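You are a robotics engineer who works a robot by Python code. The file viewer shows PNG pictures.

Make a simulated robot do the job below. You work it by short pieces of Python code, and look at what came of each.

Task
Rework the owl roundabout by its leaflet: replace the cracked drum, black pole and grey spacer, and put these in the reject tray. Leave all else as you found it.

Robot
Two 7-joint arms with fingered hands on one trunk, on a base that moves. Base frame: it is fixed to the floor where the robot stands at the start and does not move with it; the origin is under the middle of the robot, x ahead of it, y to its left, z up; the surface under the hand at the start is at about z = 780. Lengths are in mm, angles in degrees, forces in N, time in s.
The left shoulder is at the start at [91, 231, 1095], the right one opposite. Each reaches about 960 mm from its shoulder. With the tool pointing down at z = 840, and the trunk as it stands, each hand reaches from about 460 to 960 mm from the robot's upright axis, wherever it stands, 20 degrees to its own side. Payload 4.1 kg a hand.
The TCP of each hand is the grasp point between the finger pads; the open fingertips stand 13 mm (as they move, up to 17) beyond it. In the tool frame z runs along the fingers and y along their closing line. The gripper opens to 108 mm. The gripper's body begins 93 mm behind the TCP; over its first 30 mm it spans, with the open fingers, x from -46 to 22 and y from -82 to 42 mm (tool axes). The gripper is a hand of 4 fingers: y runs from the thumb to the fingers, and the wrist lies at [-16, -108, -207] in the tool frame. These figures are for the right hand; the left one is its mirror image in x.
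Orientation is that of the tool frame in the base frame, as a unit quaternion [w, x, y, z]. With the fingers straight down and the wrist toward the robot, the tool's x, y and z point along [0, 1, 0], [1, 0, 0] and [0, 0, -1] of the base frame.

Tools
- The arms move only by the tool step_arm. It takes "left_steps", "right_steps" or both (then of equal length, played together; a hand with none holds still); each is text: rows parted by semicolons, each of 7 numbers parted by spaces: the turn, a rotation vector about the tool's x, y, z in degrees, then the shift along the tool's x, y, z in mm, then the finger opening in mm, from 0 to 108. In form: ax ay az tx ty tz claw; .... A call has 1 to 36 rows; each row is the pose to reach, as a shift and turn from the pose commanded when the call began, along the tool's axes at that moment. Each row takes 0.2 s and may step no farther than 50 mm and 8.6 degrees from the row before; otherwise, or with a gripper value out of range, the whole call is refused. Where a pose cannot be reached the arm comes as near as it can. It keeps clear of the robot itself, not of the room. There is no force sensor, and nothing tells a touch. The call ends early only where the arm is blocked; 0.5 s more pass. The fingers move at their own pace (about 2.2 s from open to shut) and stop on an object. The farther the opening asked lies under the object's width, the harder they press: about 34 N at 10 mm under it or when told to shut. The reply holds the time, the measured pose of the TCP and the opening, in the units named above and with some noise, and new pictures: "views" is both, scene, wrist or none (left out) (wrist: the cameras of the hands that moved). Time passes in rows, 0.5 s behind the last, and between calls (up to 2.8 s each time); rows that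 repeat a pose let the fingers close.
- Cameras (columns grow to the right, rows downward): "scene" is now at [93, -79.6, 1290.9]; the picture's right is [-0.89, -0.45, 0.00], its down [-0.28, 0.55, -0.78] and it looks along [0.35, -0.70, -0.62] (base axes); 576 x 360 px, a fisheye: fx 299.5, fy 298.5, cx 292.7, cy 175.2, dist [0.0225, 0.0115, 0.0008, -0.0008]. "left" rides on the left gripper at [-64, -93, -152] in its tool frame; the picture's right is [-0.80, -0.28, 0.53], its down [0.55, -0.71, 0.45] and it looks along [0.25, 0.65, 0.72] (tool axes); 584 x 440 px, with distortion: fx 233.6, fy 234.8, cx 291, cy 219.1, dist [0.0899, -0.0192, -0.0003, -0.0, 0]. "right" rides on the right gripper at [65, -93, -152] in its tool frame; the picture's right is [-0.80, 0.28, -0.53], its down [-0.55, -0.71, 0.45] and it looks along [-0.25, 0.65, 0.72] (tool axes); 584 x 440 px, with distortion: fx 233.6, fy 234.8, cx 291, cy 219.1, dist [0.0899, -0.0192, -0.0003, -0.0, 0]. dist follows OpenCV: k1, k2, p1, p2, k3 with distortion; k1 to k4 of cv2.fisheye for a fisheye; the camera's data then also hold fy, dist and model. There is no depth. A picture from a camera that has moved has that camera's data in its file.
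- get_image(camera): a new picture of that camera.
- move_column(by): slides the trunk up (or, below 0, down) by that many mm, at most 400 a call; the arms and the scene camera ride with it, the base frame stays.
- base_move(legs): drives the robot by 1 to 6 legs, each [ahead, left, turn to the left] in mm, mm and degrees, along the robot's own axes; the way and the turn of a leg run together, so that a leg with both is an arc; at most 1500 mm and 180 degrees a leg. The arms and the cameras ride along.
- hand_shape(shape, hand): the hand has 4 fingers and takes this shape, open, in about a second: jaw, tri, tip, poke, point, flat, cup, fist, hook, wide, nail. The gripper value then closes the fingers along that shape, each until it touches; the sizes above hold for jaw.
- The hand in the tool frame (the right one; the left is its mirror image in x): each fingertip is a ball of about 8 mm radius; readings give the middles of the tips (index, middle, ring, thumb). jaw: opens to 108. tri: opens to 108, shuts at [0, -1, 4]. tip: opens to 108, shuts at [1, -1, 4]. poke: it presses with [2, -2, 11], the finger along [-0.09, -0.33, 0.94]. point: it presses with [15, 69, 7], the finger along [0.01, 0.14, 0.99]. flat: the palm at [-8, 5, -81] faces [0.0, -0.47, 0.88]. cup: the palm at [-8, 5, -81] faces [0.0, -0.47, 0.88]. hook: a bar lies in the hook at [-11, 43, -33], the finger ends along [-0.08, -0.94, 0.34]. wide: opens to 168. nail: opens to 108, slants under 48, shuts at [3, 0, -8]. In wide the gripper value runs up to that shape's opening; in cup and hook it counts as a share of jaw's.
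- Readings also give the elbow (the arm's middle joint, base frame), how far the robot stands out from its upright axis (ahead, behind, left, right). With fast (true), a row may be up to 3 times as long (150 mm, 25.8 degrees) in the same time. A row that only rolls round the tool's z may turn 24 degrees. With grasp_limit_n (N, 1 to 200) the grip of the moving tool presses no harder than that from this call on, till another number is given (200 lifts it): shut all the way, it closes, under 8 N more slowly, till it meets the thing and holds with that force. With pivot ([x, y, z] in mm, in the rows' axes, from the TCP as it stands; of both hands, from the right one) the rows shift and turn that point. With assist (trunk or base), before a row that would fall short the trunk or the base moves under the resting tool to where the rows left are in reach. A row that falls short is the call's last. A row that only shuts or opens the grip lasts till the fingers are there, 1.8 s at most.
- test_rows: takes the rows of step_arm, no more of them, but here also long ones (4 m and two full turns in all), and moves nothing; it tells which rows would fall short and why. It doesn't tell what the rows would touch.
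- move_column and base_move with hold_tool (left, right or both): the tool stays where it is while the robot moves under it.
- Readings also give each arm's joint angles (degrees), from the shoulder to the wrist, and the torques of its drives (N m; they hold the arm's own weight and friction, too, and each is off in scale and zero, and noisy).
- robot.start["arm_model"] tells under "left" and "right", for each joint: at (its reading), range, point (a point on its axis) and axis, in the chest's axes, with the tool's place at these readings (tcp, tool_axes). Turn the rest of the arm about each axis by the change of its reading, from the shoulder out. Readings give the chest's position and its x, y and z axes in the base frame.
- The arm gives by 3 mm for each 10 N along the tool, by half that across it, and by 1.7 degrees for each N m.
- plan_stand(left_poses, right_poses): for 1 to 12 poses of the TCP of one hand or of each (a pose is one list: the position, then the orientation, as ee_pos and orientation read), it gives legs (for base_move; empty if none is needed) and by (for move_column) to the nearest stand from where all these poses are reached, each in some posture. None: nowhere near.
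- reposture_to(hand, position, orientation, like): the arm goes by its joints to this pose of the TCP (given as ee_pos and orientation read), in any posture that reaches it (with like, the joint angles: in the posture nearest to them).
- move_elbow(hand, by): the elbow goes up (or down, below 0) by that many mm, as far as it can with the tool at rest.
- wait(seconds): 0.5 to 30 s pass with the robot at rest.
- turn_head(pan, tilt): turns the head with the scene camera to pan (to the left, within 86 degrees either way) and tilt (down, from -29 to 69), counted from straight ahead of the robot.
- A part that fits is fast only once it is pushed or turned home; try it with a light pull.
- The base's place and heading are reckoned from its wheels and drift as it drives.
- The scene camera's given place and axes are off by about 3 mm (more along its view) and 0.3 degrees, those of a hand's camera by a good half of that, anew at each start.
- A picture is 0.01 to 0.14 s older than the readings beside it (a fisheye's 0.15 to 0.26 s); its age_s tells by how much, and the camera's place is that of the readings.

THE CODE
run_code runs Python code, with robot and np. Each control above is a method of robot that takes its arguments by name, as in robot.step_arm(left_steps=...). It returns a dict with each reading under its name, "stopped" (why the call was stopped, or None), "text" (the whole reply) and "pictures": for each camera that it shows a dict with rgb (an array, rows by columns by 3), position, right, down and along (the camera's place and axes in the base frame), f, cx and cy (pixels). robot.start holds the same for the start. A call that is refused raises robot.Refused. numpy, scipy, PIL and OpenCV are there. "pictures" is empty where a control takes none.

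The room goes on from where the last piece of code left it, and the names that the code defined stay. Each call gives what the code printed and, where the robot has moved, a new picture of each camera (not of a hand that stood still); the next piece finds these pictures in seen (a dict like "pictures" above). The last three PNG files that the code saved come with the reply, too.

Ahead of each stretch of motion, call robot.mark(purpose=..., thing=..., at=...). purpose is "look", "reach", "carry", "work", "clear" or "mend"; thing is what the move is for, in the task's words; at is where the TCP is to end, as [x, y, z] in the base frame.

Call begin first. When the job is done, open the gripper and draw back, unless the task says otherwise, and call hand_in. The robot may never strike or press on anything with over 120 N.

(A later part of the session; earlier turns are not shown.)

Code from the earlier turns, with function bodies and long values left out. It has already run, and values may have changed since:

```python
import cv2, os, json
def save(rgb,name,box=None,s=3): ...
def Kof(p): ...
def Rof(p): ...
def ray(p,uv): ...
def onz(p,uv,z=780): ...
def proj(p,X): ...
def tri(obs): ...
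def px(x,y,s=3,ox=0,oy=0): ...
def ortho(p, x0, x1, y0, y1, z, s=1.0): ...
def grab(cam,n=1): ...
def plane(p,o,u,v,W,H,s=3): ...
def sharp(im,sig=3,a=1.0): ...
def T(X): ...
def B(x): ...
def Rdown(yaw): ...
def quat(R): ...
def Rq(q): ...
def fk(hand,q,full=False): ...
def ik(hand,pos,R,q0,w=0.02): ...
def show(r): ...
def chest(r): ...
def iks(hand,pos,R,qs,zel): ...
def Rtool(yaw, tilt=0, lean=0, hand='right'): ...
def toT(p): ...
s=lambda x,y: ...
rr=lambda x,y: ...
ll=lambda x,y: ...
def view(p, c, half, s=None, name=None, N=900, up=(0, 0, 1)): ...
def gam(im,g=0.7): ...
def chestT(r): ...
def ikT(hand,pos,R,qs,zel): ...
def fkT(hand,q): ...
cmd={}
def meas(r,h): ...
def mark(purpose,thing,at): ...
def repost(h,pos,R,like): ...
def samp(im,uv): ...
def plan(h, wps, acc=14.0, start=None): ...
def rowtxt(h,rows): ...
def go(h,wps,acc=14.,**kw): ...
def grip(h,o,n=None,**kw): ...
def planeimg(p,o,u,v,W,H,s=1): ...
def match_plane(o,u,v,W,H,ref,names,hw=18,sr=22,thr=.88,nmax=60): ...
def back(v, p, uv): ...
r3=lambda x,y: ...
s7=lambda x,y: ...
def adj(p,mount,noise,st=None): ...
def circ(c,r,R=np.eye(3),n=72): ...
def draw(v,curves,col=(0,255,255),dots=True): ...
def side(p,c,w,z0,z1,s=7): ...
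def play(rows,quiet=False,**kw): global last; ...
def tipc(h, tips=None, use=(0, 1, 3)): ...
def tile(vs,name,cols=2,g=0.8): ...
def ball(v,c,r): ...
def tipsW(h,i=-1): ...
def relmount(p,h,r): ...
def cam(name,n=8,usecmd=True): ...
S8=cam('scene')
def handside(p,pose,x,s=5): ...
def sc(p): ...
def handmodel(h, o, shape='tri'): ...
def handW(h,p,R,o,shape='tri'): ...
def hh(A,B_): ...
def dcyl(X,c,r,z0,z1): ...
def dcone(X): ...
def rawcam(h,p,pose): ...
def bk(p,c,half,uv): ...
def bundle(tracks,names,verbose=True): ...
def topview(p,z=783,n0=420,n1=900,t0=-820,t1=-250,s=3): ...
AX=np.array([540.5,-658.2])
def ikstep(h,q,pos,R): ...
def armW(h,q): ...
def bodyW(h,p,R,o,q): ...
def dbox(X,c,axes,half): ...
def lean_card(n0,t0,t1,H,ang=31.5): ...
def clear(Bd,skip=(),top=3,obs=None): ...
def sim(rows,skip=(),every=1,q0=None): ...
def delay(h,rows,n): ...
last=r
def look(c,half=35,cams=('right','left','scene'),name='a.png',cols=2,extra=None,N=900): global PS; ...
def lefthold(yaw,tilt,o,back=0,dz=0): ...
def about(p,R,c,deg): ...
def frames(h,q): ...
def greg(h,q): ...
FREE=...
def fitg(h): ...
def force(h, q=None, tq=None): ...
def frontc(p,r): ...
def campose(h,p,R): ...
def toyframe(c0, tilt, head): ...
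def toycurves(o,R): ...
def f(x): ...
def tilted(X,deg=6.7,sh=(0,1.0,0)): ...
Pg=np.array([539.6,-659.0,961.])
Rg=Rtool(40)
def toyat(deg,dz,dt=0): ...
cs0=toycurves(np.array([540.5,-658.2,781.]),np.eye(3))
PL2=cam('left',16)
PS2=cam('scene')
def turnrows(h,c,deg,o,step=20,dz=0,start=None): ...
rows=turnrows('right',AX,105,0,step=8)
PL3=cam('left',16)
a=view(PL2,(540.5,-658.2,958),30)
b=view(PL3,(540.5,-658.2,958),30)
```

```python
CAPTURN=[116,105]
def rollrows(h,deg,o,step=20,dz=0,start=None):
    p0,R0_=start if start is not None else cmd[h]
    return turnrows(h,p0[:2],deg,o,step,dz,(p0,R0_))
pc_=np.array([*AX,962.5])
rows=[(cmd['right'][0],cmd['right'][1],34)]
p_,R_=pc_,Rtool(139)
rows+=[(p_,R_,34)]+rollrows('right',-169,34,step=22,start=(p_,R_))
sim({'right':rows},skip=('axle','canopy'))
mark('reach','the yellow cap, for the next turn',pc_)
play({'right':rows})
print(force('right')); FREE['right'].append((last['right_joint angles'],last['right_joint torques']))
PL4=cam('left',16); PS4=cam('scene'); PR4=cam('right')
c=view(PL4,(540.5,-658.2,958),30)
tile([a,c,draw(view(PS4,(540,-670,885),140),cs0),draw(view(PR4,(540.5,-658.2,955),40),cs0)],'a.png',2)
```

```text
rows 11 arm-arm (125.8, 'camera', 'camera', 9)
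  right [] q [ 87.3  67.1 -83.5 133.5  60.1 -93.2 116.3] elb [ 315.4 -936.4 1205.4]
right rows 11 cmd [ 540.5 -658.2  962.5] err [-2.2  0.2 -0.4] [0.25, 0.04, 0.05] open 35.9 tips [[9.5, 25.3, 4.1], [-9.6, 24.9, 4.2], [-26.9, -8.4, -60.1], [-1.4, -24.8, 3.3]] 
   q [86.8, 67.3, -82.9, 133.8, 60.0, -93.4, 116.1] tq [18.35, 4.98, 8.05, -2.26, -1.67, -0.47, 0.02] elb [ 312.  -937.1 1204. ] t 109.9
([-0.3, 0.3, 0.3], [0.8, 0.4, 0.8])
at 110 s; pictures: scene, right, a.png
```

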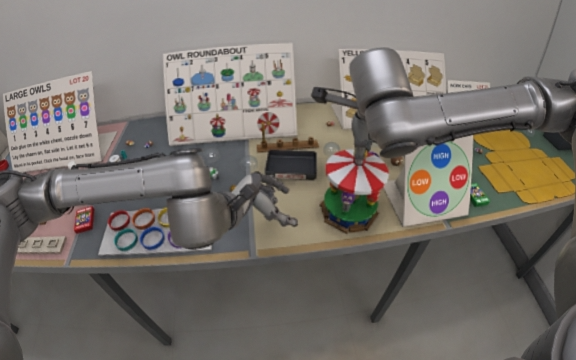

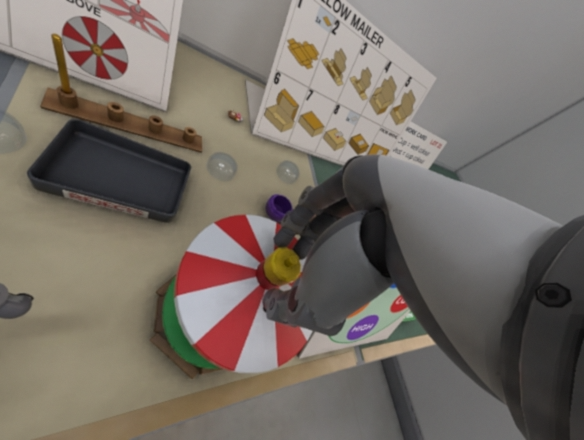

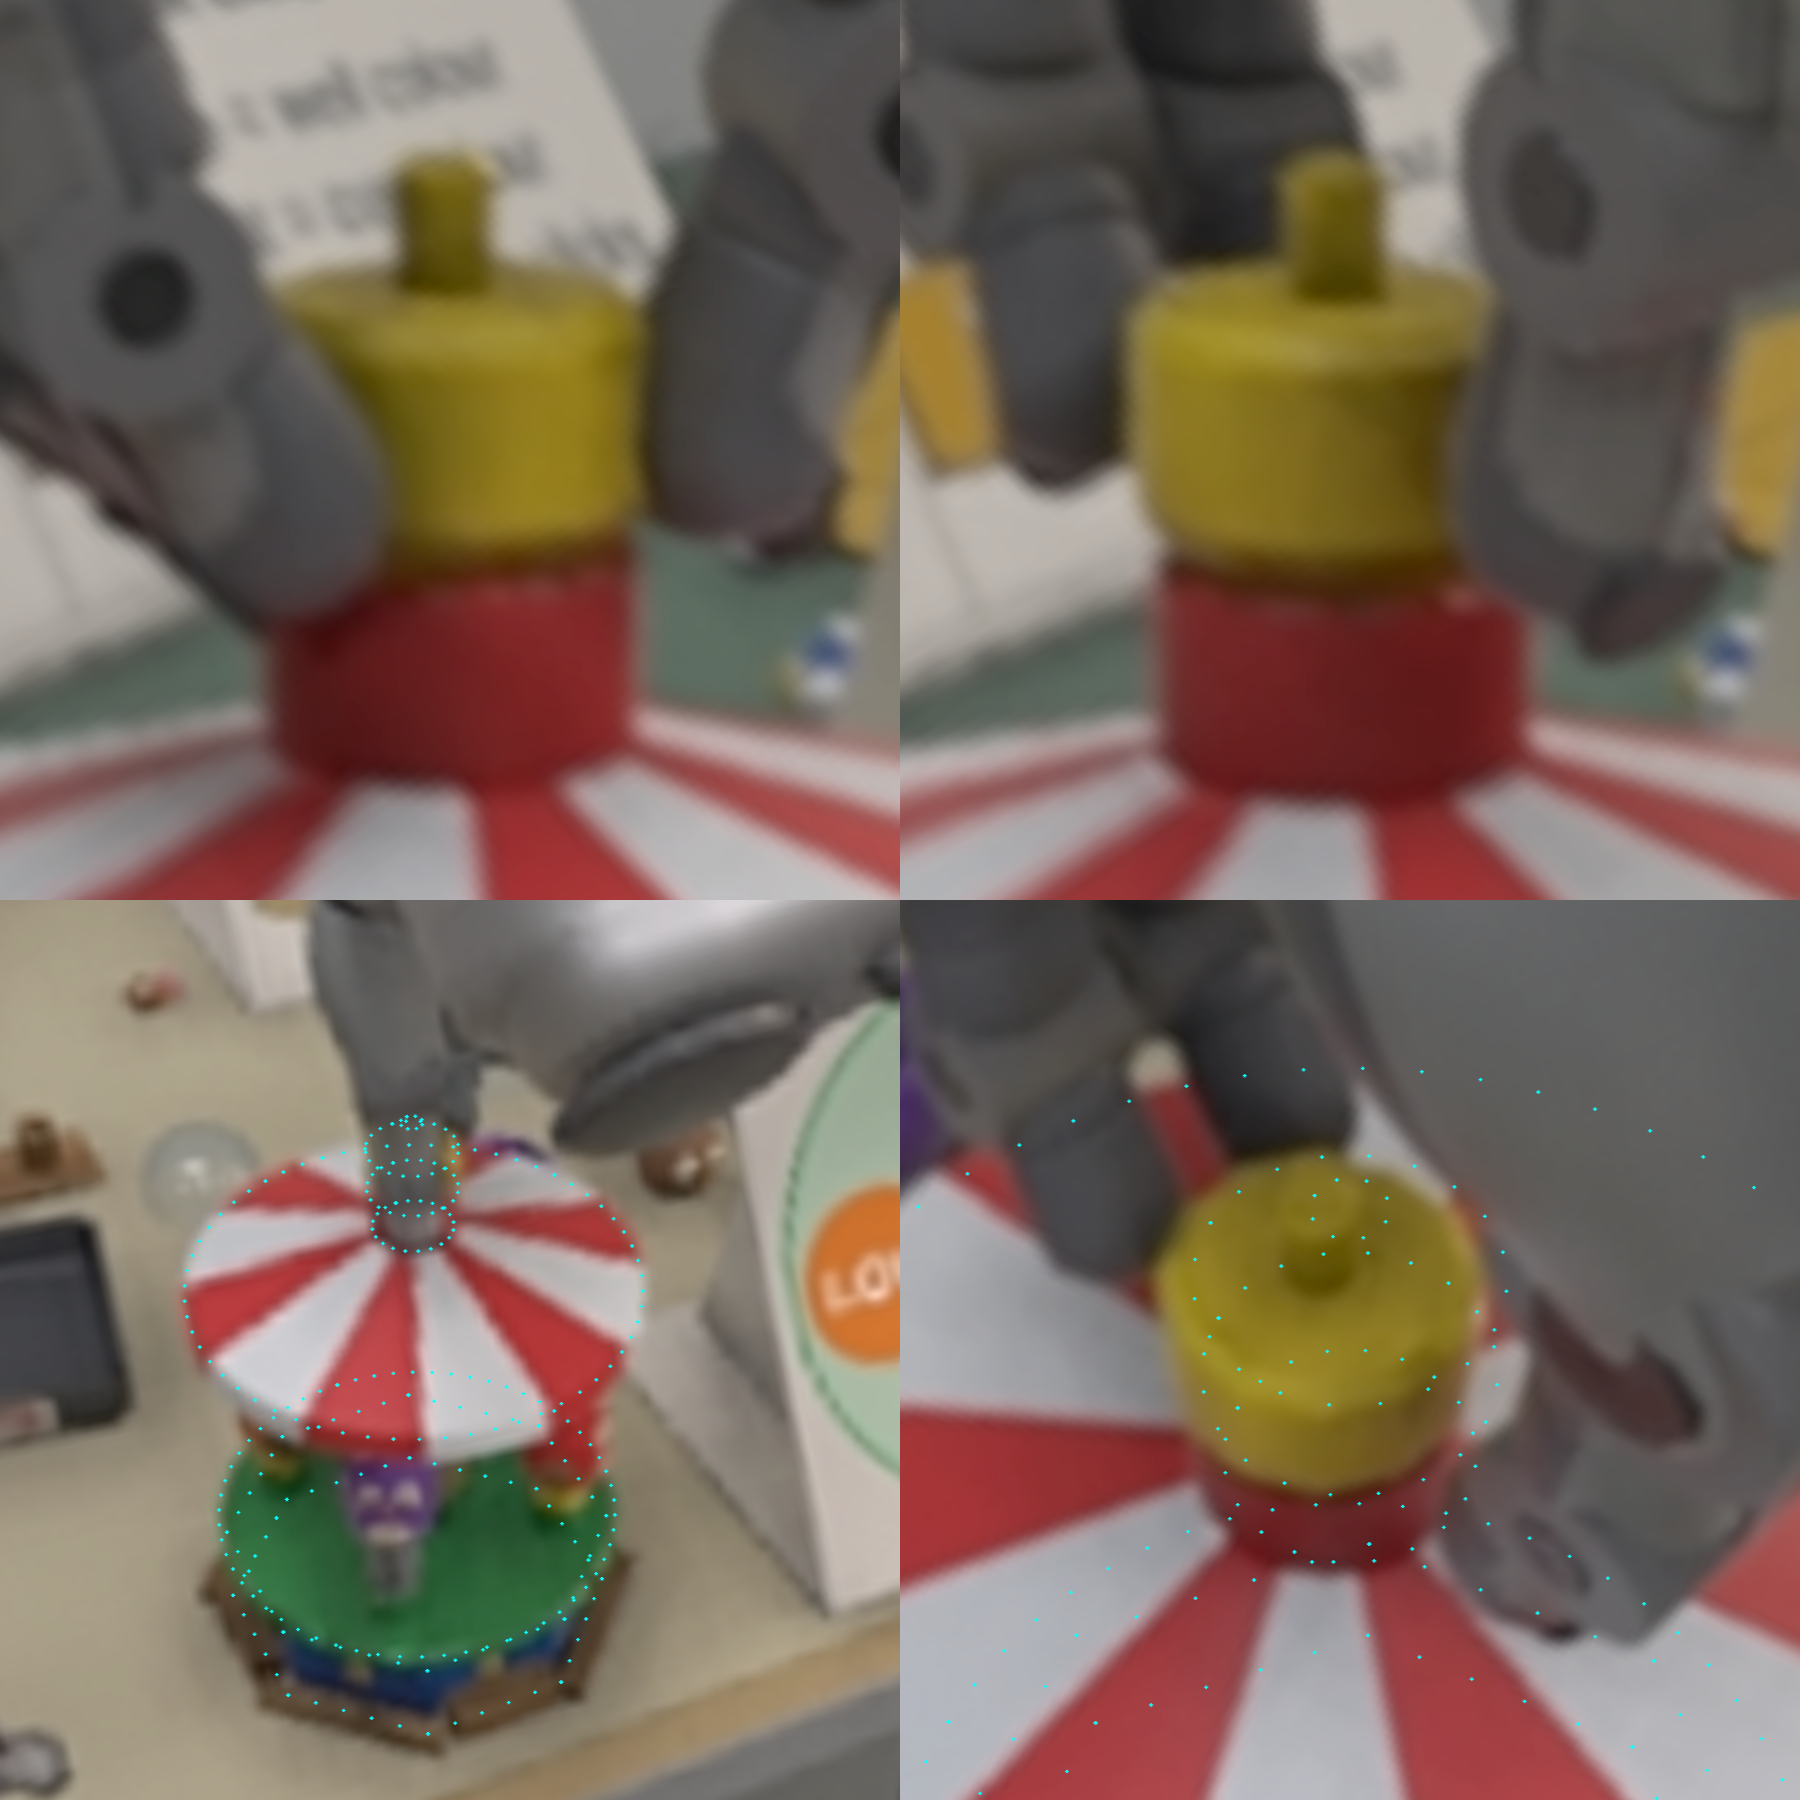

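```python
mark('work','the yellow cap: unscrew it',pc_+[0,0,1.5])
grip('right',0,13)
print(tipc('right'),force('right'))
rows=rollrows('right',180,0,step=15,dz=1.5)
try:
    play({'right':rows})
except robot.Refused as e:
    print('refused',e); play({'right':rollrows('right',180,0,step=15,dz=0)})
CAPTURN.append(180)
print(tipc('right'),force('right'))
PL5=cam('left',16); PR5=cam('right')
d=view(PL5,(540.5,-658.2,958),30)
tile([c,d,view(PL5,(540,-660,860),110),draw(view(PR5,(540.5,-658.2,955),40),cs0)],'a.png',2)
```

```text
right rows 1 cmd [ 540.5 -658.2  962.5] err [ 0.6  0.  -0.8] [-0.13, 0.19, 0.16] open 22.6 tips [[10.1, 18.3, 3.8], [-8.5, 17.9, 4.2], [-27.1, -8.0, -65.3], [-0.3, -17.5, 3.3]] 
   q [86.9, 67.1, -83.0, 133.7, 60.0, -93.6, 116.0] tq [18.18, 5.12, 8.82, -1.48, -1.48, -0.28, 0.04] elb [ 311.5 -938.9 1206.1] t 111.4
(array([1.9, 0.3]), np.float64(11.04311553467825), np.float64(-3.7666666666666657)) ([1.4, -0.6, -0.5], [0.8, 0.4, 0.8])
right rows 13 cmd [ 540.5 -658.2  964. ] err [-0.1  1.3 -1.1] [0.67, 0.06, 0.16] open 21.2 tips [[9.7, 16.9, 3.8], [-9.7, 16.8, 3.9], [-26.9, -3.5, -70.5], [-0.3, -17.5, 3.3]] 
   q [82.7, 56.4, -66.4, 87.4, 132.3, -101.4, -96.2] tq [23.18, 6.19, 8.98, -1.51, 0.16, -0.44, 0.11] elb [ 353.  -891.3 1175.7] t 114.5
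(array([-0.9,  0.5]), np.float64(10.546516335300897), np.float64(-3.666666666666666)) ([2.0, -0.8, -0.5], [0.5, 0.6, 0.8])
at 115 s; pictures: scene, right, a.png
```

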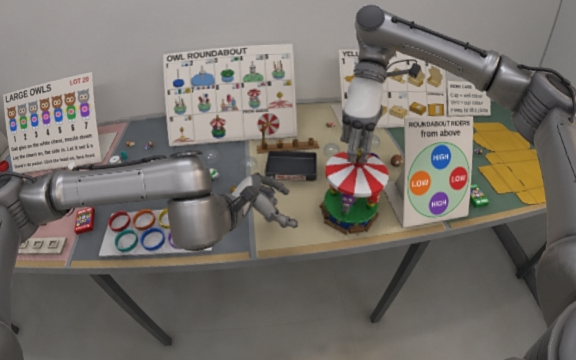

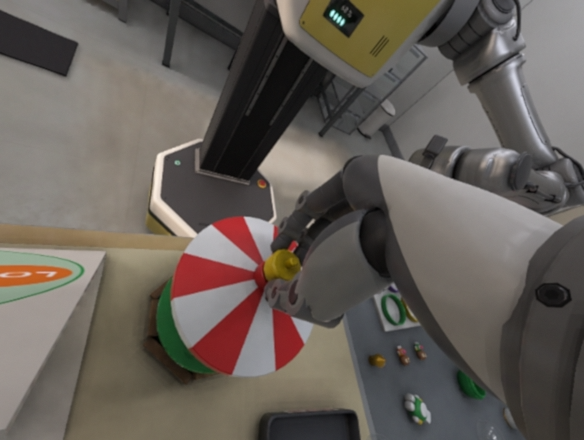

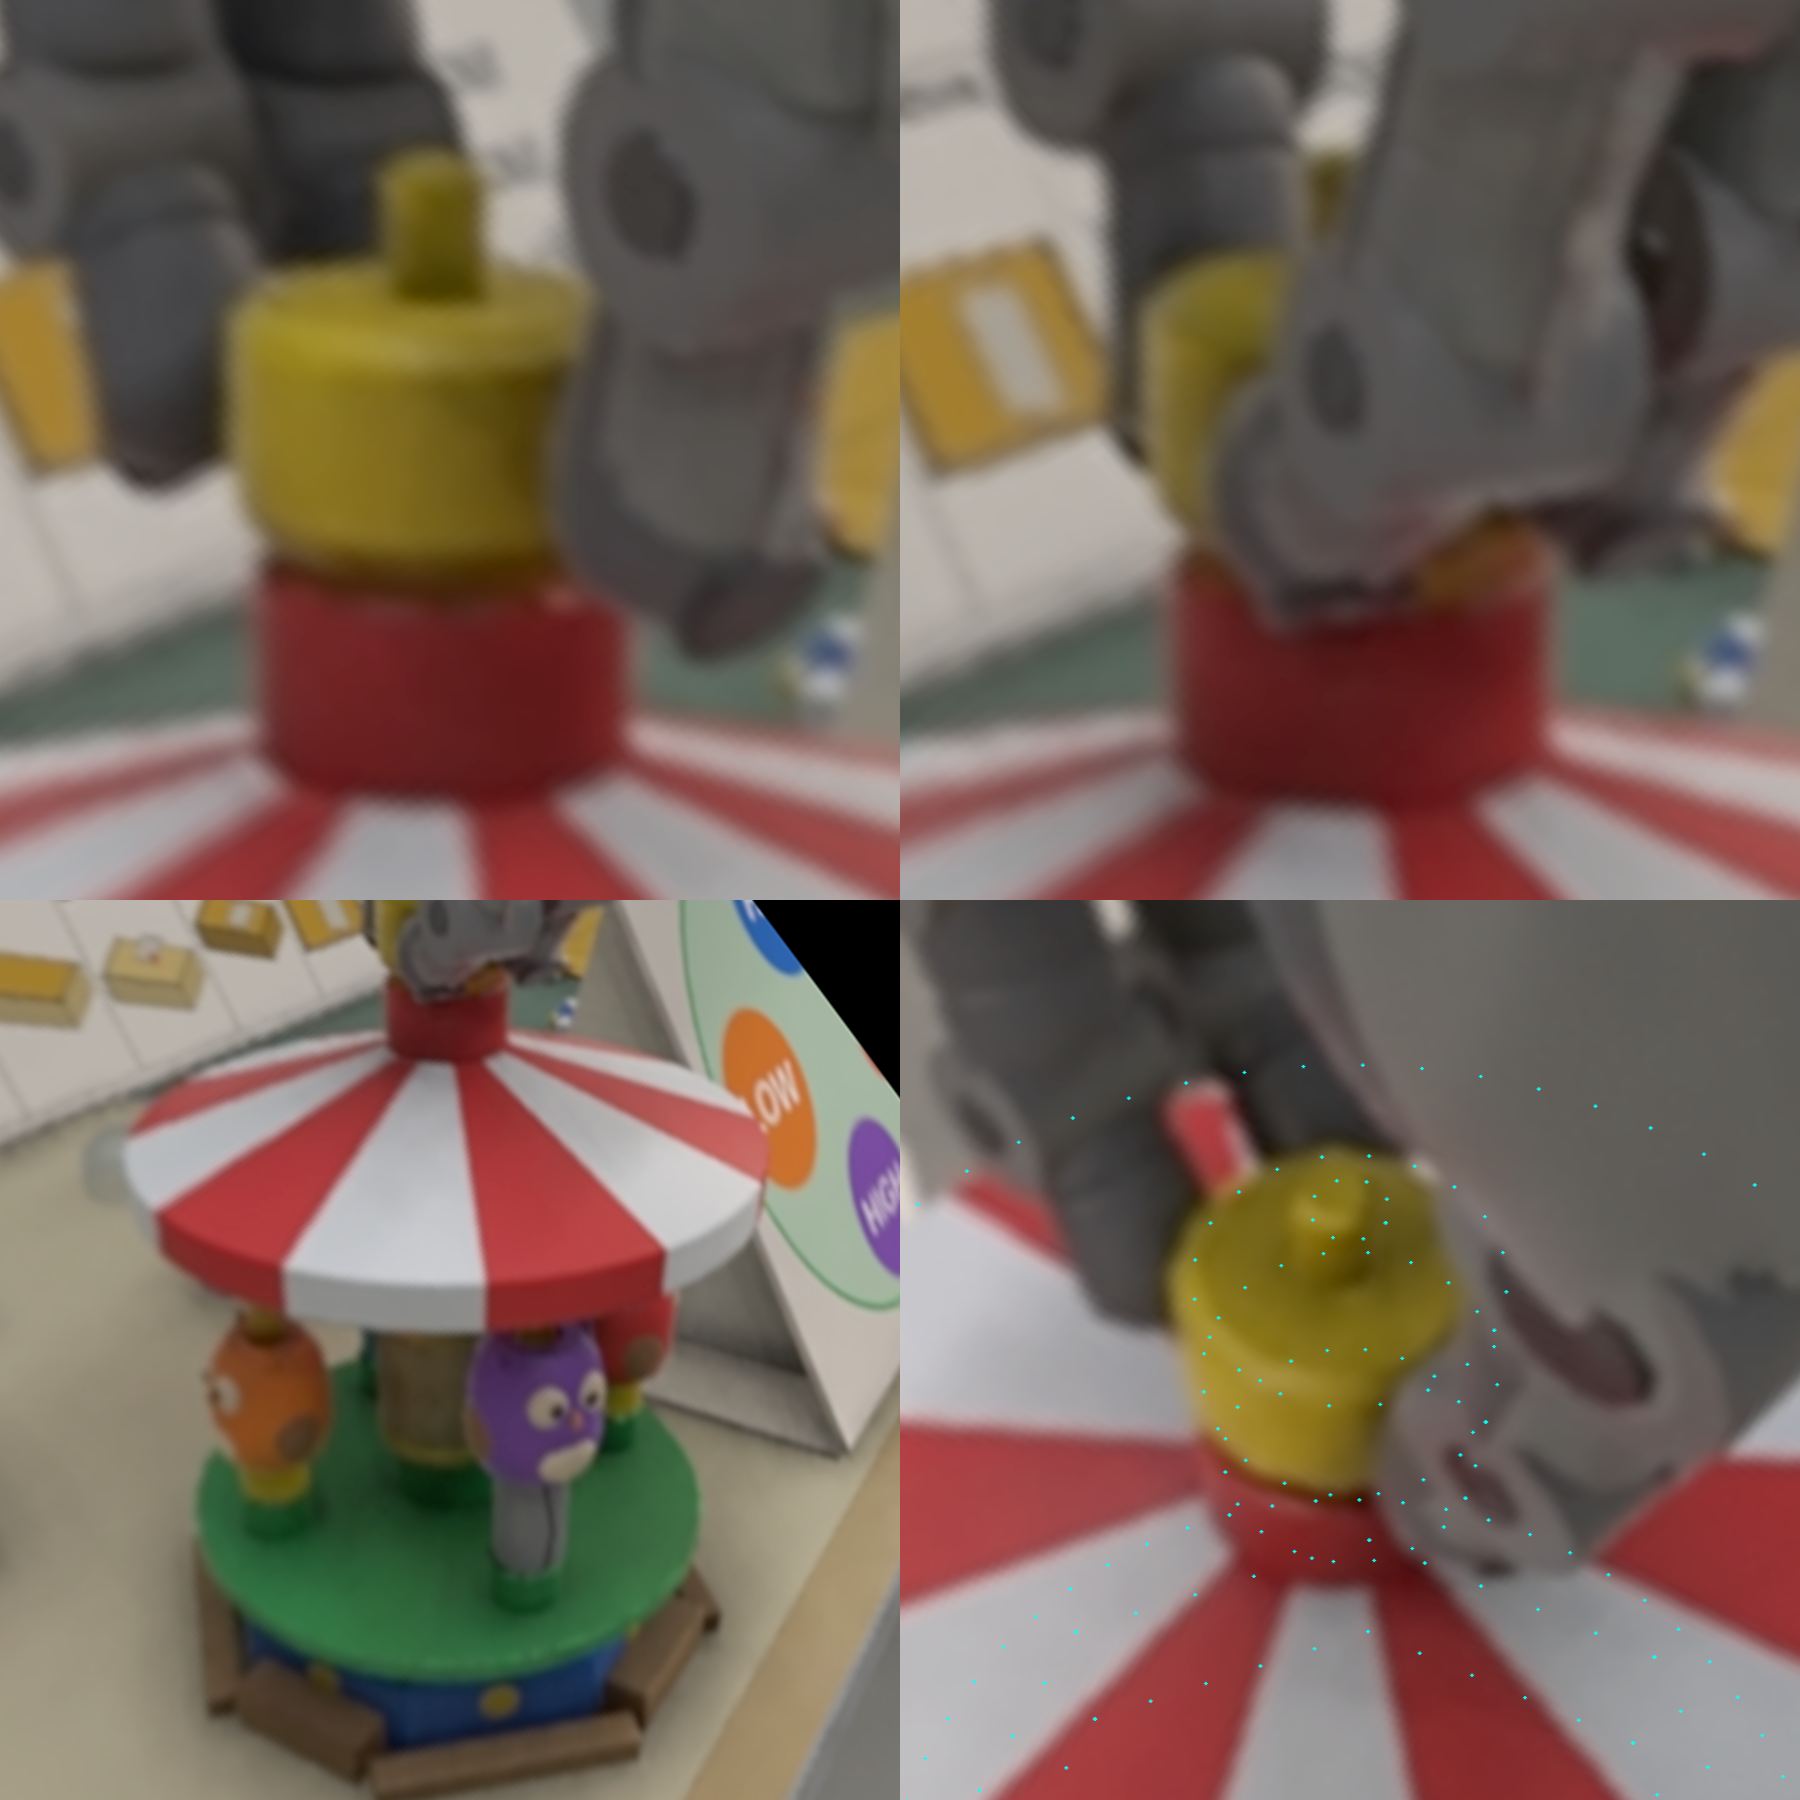

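```python
mark('work','the yellow cap: light pull',cmd['right'][0]+[0,0,3.5])
go('right',[dict(p=cmd['right'][0]+[0.5,-0.5,3.5],v=2)],acc=3)
print(tipc('right'),force('right'))
PL6=cam('left',16); PR6=cam('right')
e=view(PL6,(540.5,-658.2,958),30)
tile([d,e,view(PL6,(540,-660,860),110),draw(view(PR6,(540.5,-658.2,955),40),cs0)],'a.png',2)
```

```text
right rows 3 cmd [ 541.  -658.7  967.5] err [0.6 0.3 0. ] [0.35, 0.11, 0.16] open 21.1 tips [[9.0, 17.1, 4.0], [-9.7, 16.8, 3.9], [-26.9, -3.5, -70.5], [-0.2, -18.8, 3.7]] 
   q [82.9, 56.4, -66.3, 87.3, 132.3, -101.8, -95.9] tq [25.23, 7.5, 10.74, -1.85, 0.04, -0.39, 0.09] elb [ 356.  -890.9 1177.9] t 115.6
(array([-0.2,  0.2]), np.float64(11.09917231321188), np.float64(-3.866666666666666)) ([0.4, -0.1, -4.7], [0.5, 0.6, 0.8])
at 116 s; pictures: scene, a.png
```

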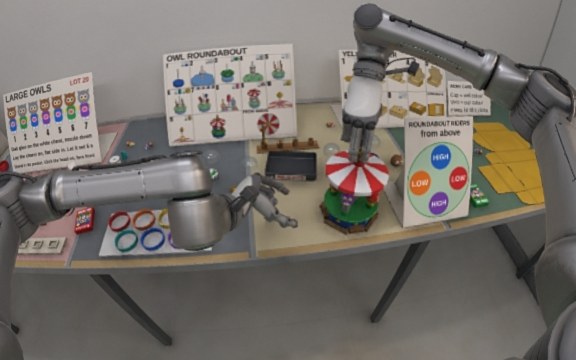

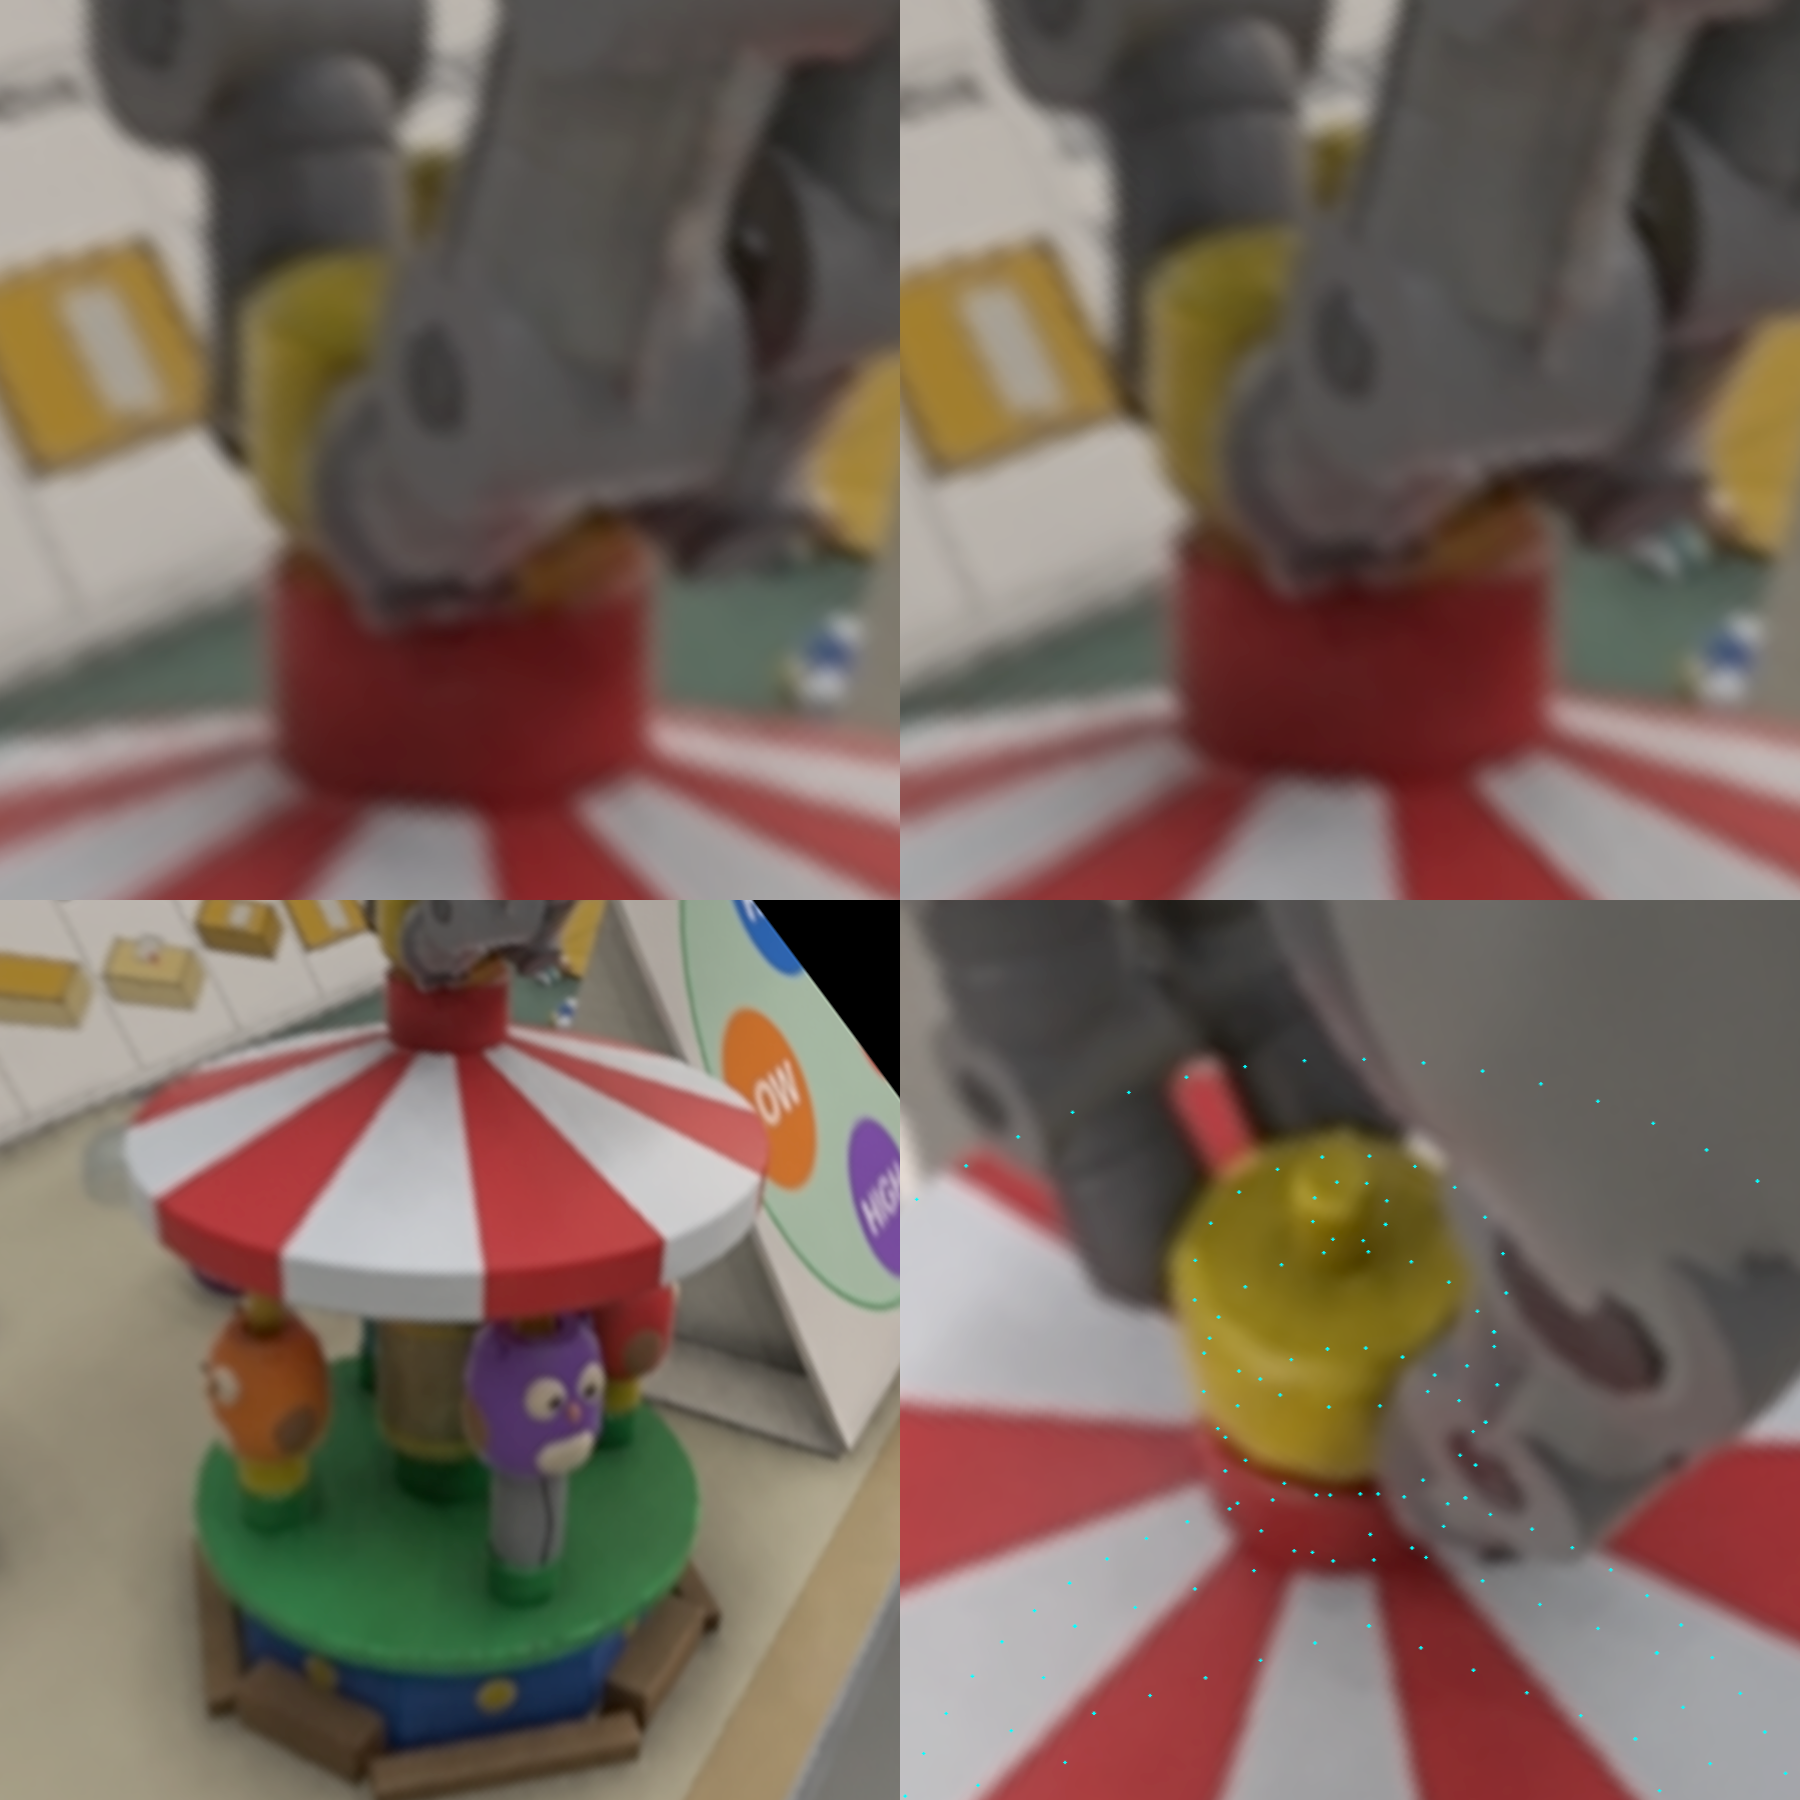

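```python
pc_=np.array([*AX,963.5])
mark('reach','the yellow cap, for the next turn',pc_)
R150=cmd['right'][1]
rows=[(pc_+[0.3,-0.3,1.8],R150,0),(pc_,R150,0),(pc_,R150,0),(pc_,R150,34)]+rollrows('right',-180,34,step=22,start=(pc_,R150))
play({'right':rows})
print(force('right'))
PL7=cam('left',16)
f_=view(PL7,(540.5,-658.2,958),30)
tile([c,f_],'a.png',2)
print(last["right joints allow a turn about the tool's z of"])
```

```text
right rows 14 cmd [ 540.5 -658.2  963.5] err [-0.3 -0.6  0.7] [0.19, 0.13, 0.16] open 35.4 tips [[9.4, 25.2, 3.9], [-9.0, 25.0, 3.8], [-27.1, -8.6, -59.3], [-1.4, -25.0, 2.7]] 
   q [89.5, 67.6, -86.1, 133.7, 60.5, -91.6, 116.9] tq [18.06, 4.88, 8.03, -2.47, -1.69, -0.47, 0.01] elb [ 308.4 -935.8 1215.3] t 119.7
([-0.7, 0.4, 0.6], [0.8, 0.4, 0.8])
[60.0, -270.0]
at 120 s; pictures: scene, right, a.png
```

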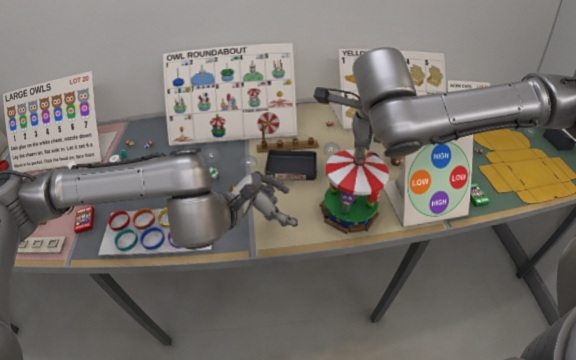

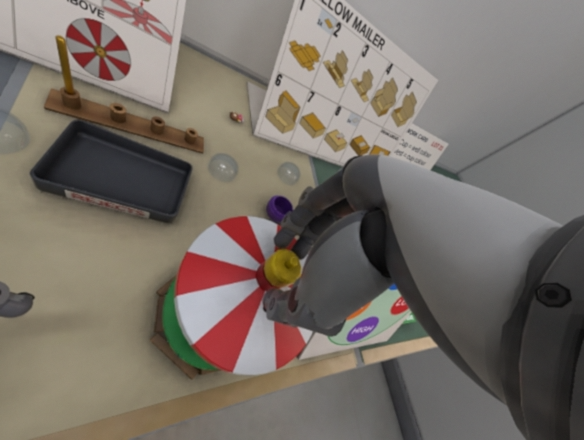

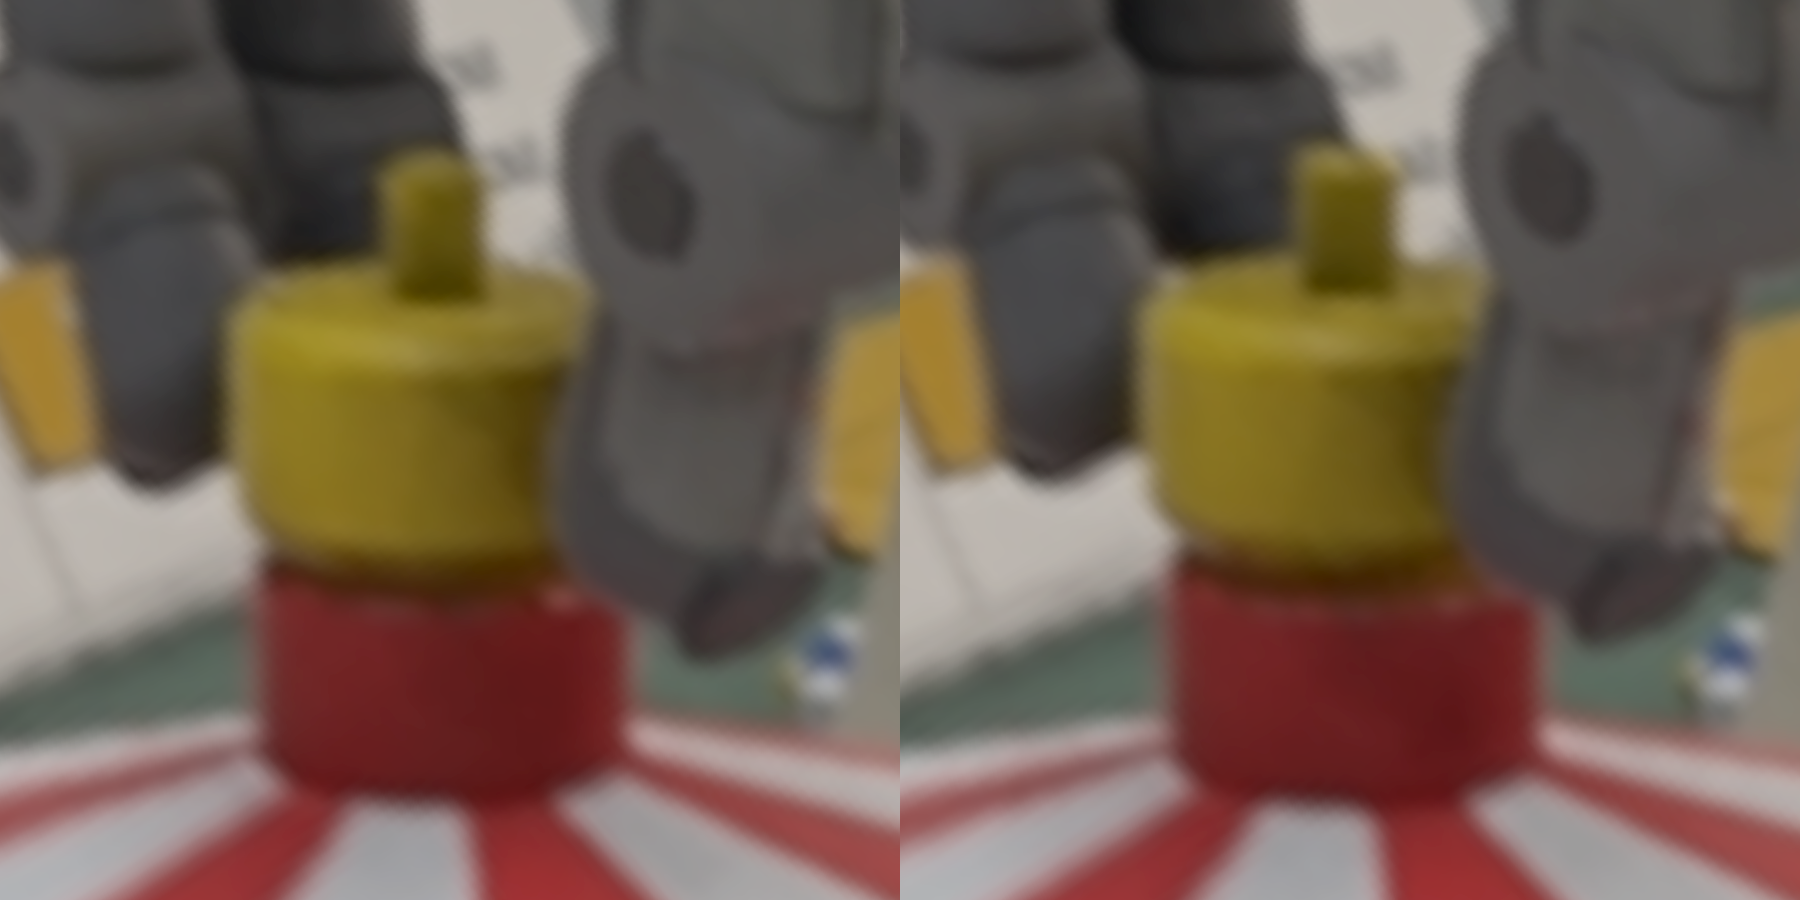

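```python
def shift(a,b,box,m=40):
    x0,y0,x1,y1=box
    A=a['rgb'].astype(np.float32); Bm=b['rgb'].astype(np.float32)
    r=cv2.matchTemplate(Bm[max(0,y0-m):y1+m,max(0,x0-m):x1+m],A[y0:y1,x0:x1],cv2.TM_SQDIFF)
    j,i=np.unravel_index(r.argmin(),r.shape); return i-min(m,x0),j-min(m,y0)
print('cap',shift(c,f_,(260,230,520,400)),'stud',shift(c,f_,(370,130,500,320)),'hub',shift(c,f_,(240,700,640,830)))
for y0,y1 in ((-30,210),(-60,210),(-80,230)):
    st=(pc_,Rtool(-30))
    rows=rollrows('right',y0+30,34,step=10,start=st) if y0!=-30 else []
    rows+=rollrows('right',y1-y0,34,step=10,start=(pc_,Rtool(y0)))
    print(y0,y1); sim({'right':rows},skip=('axle','canopy'))
q=np.array(last['right_joint angles'])
for y in range(-30,241,15):
    q,e=ikstep('right',q,pc_,Rtool(y)); print(y,np.round(q).tolist(),round(e,1))
print([j['range'] for j in robot.start['arm_model']['right']['joints']] if 'joints' in robot.start['arm_model']['right'] else robot.start['arm_model']['right'])
```

```text
cap (np.int64(10), np.int64(-6)) stud (np.int64(7), np.int64(-1)) hub (np.int64(9), np.int64(2))
-30 210
ik miss right 21 2.9 [  87.7   50.2  -72.    86.3  127.6 -115.  -123.2]
ik miss right 22 4.7 [  91.2   49.6  -77.6   87.8  126.5 -115.  -132.7]
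ik miss right 23 3.4 [  94.1   49.1  -82.1   90.1  124.4 -115.  -141.8]
rows 25 arm-arm (126.2, 'camera', 'camera', 0)
  right [] q [  95.4   48.9  -84.1   91.5  123.1 -115.  -146.2] elb [ 385.2 -828.6 1222.2]
-60 210
ik miss right 28 3.0 [  87.7   50.2  -72.    86.3  127.6 -115.  -123.1]
ik miss right 29 4.7 [  91.2   49.6  -77.6   87.8  126.5 -115.  -132.7]
ik miss right 30 3.4 [  94.1   49.1  -82.1   90.1  124.4 -115.  -141.8]
rows 32 arm-arm (110.5, 'camera', 'j6', 3)
  right [] q [  95.4   48.9  -84.1   91.5  123.1 -115.  -146.2] elb [ 385.2 -828.6 1222.2]
-80 230
ik miss right 32 3.2 [  87.7   50.2  -72.    86.4  127.6 -115.  -123.1]
ik miss right 33 4.7 [  91.2   49.6  -77.5   87.8  126.5 -115.  -132.7]
ik miss right 34 3.4 [  94.1   49.1  -82.1   90.1  124.4 -115.  -141.8]
rows 38 arm-arm (104.7, 'camera', 'j6', 4)
  right [] q [  97.7   49.   -87.4   98.5  115.3 -115.  -161.7] elb [ 383.4 -825.4 1234.4]
-30 [90.0, 67.0, -86.0, 134.0, 61.0, -92.0, 117.0] 0.0
-15 [88.0, 72.0, -86.0, 135.0, 56.0, -81.0, 103.0] 0.0
0 [86.0, 76.0, -86.0, 135.0, 55.0, -70.0, 88.0] 0.0
15 [85.0, 79.0, -85.0, 134.0, 58.0, -58.0, 71.0] 0.1
30 [86.0, 81.0, -86.0, 131.0, 67.0, -48.0, 51.0] 0.0
45 [88.0, 81.0, -87.0, 127.0, 83.0, -42.0, 26.0] 0.1
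60 [88.0, 80.0, -84.0, 122.0, 102.0, -42.0, -3.0] 0.0
75 [86.0, 77.0, -79.0, 115.0, 118.0, -49.0, -27.0] 0.0
90 [85.0, 74.0, -75.0, 107.0, 127.0, -60.0, -46.0] 0.0
105 [84.0, 69.0, -72.0, 101.0, 132.0, -71.0, -62.0] 0.0
120 [84.0, 65.0, -71.0, 95.0, 134.0, -81.0, -74.0] 0.0
135 [84.0, 61.0, -70.0, 90.0, 135.0, -91.0, -86.0] 0.0
150 [85.0, 57.0, -69.0, 87.0, 134.0, -101.0, -97.0] 0.0
165 [85.0, 53.0, -69.0, 86.0, 131.0, -108.0, -108.0] 0.0
180 [86.0, 51.0, -69.0, 86.0, 128.0, -115.0, -118.0] 0.2
195 [91.0, 50.0, -77.0, 88.0, 126.0, -115.0, -132.0] 6.9
210 [95.0, 49.0, -83.0, 92.0, 123.0, -115.0, -146.0] 4.5
225 [97.0, 49.0, -87.0, 97.0, 117.0, -115.0, -158.0] 1.8
240 [98.0, 50.0, -88.0, 103.0, 110.0, -115.0, -169.0] 0.4
{'at': [-22.15, 80.45, 57.15, 126.82, 89.36, -89.66, 24.3], 'range': [[-66.0, 170.0], [-23.0, 147.0], [-147.0, 147.0], [2.0, 144.0], [-164.0, 164.0], [-115.0, 115.0], [-172.0, 172.0]], 'point': [[66.7, -163.4, 0.9], [58.5, -236.5, 2.5], [39.1, -348.7, -12.7], [18.4, -617.2, -29.9], [105.9, -602.3, 35.5], [290.8, -568.9, 174.6], [324.1, -569.0, 130.8]], 'axis': [[-0.0009, -0.9547, 0.2975], [-0.9273, 0.1122, 0.3571], [-0.1692, -0.9766, -0.1326], [-0.5979, -0.0052, 0.8015], [0.7286, 0.4133, 0.5462], [0.3274, -0.9106, 0.2523], [0.6059, -0.0025, -0.7955]], 'slides': [False, False, False, False, False, False, False], 'tcp': [400.1, -553.3, -31.9], 'tool_axes': [[0.0, 1.0, -0.0032], [1.0, 0.0001, 0.0051], [0.0051, -0.0032, -1.0]]}
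at 120 s; pictures: none, as the robot has not moved
```

```python
mark('work','the yellow cap: turn and draw it up',pc_+[0,0,6])
grip('right',0,14)
R_=cmd['right'][1]
rows=[(pc_+[0,0,1.3],R_,0),(pc_+[0,0,2.5],R_,0)]+rollrows('right',195,0,step=15,dz=3.0,start=(pc_+[0,0,2.5],R_))
play({'right':rows})
CAPTURN.append(195)
print(tipc('right'),force('right'))
PL8=cam('left',16); PR8=cam('right')
g_=view(PL8,(540.5,-658.2,958),30)
tile([e,g_,view(PL8,(540,-660,860),110),draw(view(PR8,(540.5,-658.2,955),40),cs0)],'a.png',2)
```

```text
right rows 1 cmd [ 540.5 -658.2  963.5] err [ 0.2 -0.9  0.6] [-0.13, 0.19, 0.26] open 19.4 tips [[10.1, 15.9, 4.3], [-9.1, 17.6, 4.7], [-27.5, -8.2, -65.1], [-0.7, -18.7, 3.5]] 
   q [89.6, 67.4, -86.2, 133.6, 60.4, -91.8, 116.7] tq [17.8, 4.44, 8.31, -1.6, -1.21, -0.37, -0.02] elb [ 310.2 -934.7 1217.6] t 121.2
right rows 16 cmd [ 540.5 -658.2  969. ] err [ 1.1  0.9 -2.2] [0.49, 0.15, 0.34] open 18.1 tips [[9.2, 15.3, 4.2], [-9.1, 17.6, 4.7], [-27.0, -3.6, -70.6], [-0.7, -18.7, 3.5]] 
   q [86.7, 53.8, -70.6, 85.7, 132.3, -107.9, -108.5] tq [26.21, 7.14, 10.15, -2.34, -0.16, -0.8, 0.11] elb [ 365.8 -871.3 1187.3] t 124.9
(array([0.4, 2. ]), np.float64(10.86553906494262), np.float64(-4.133333333333333)) ([0.6, -0.0, -5.4], [0.6, 0.6, 0.8])
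Traceback (most recent call last):
  File "code72", line 10, in <module>
    tile([e,g_,view(PL8,(540,-660,860),110),draw(view(PR8,(540.5,-658.2,955),40),cs0)],'a.png',2)
    ~~~~^^^^^^^^^^^^^^^^^^^^^^^^^^^^^^^^^^^^^^^^^^^^^^^^^^^^^^^^^^^^^^^^^^^^^^^^^^^^^^^^^^^^^^^^^
  File "code18", line 5, in tile
    im=np.vstack([np.hstack(ims[i:i+cols]) for i in range(0,len(ims),cols)])
                  ~~~~~~~~~^^^^^^^^^^^^^^^
ValueError: all the input arrays must have same number of dimensions, but the array at index 0 has 1 dimension(s) and the array at index 1 has 3 dimension(s)
at 125 s; pictures: scene, right
```

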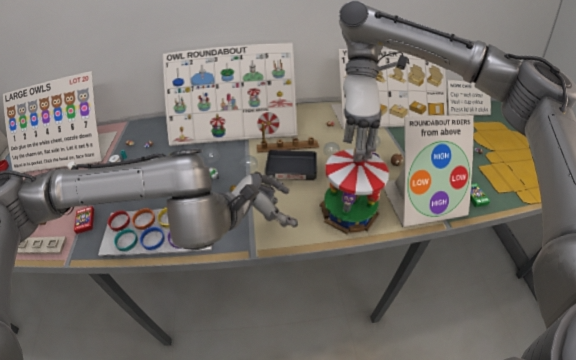

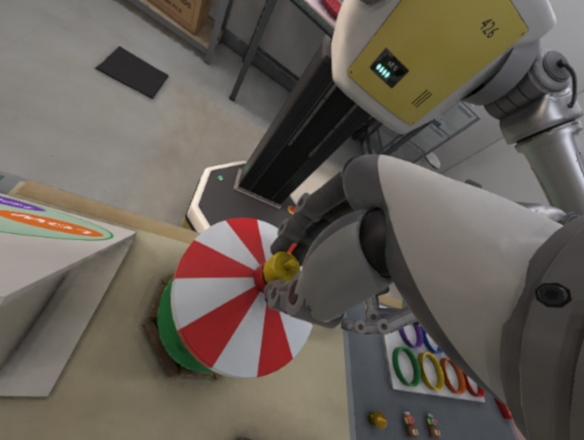

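```python
vc=lambda P: view(P,(540.5,-658.2,958),30)
tile([vc(PL6),vc(PL8),view(PL8,(540,-660,860),110),draw(view(PR8,(540.5,-658.2,955),40),cs0)],'a.png',2)
```

```text
at 125 s; pictures: a.png
```

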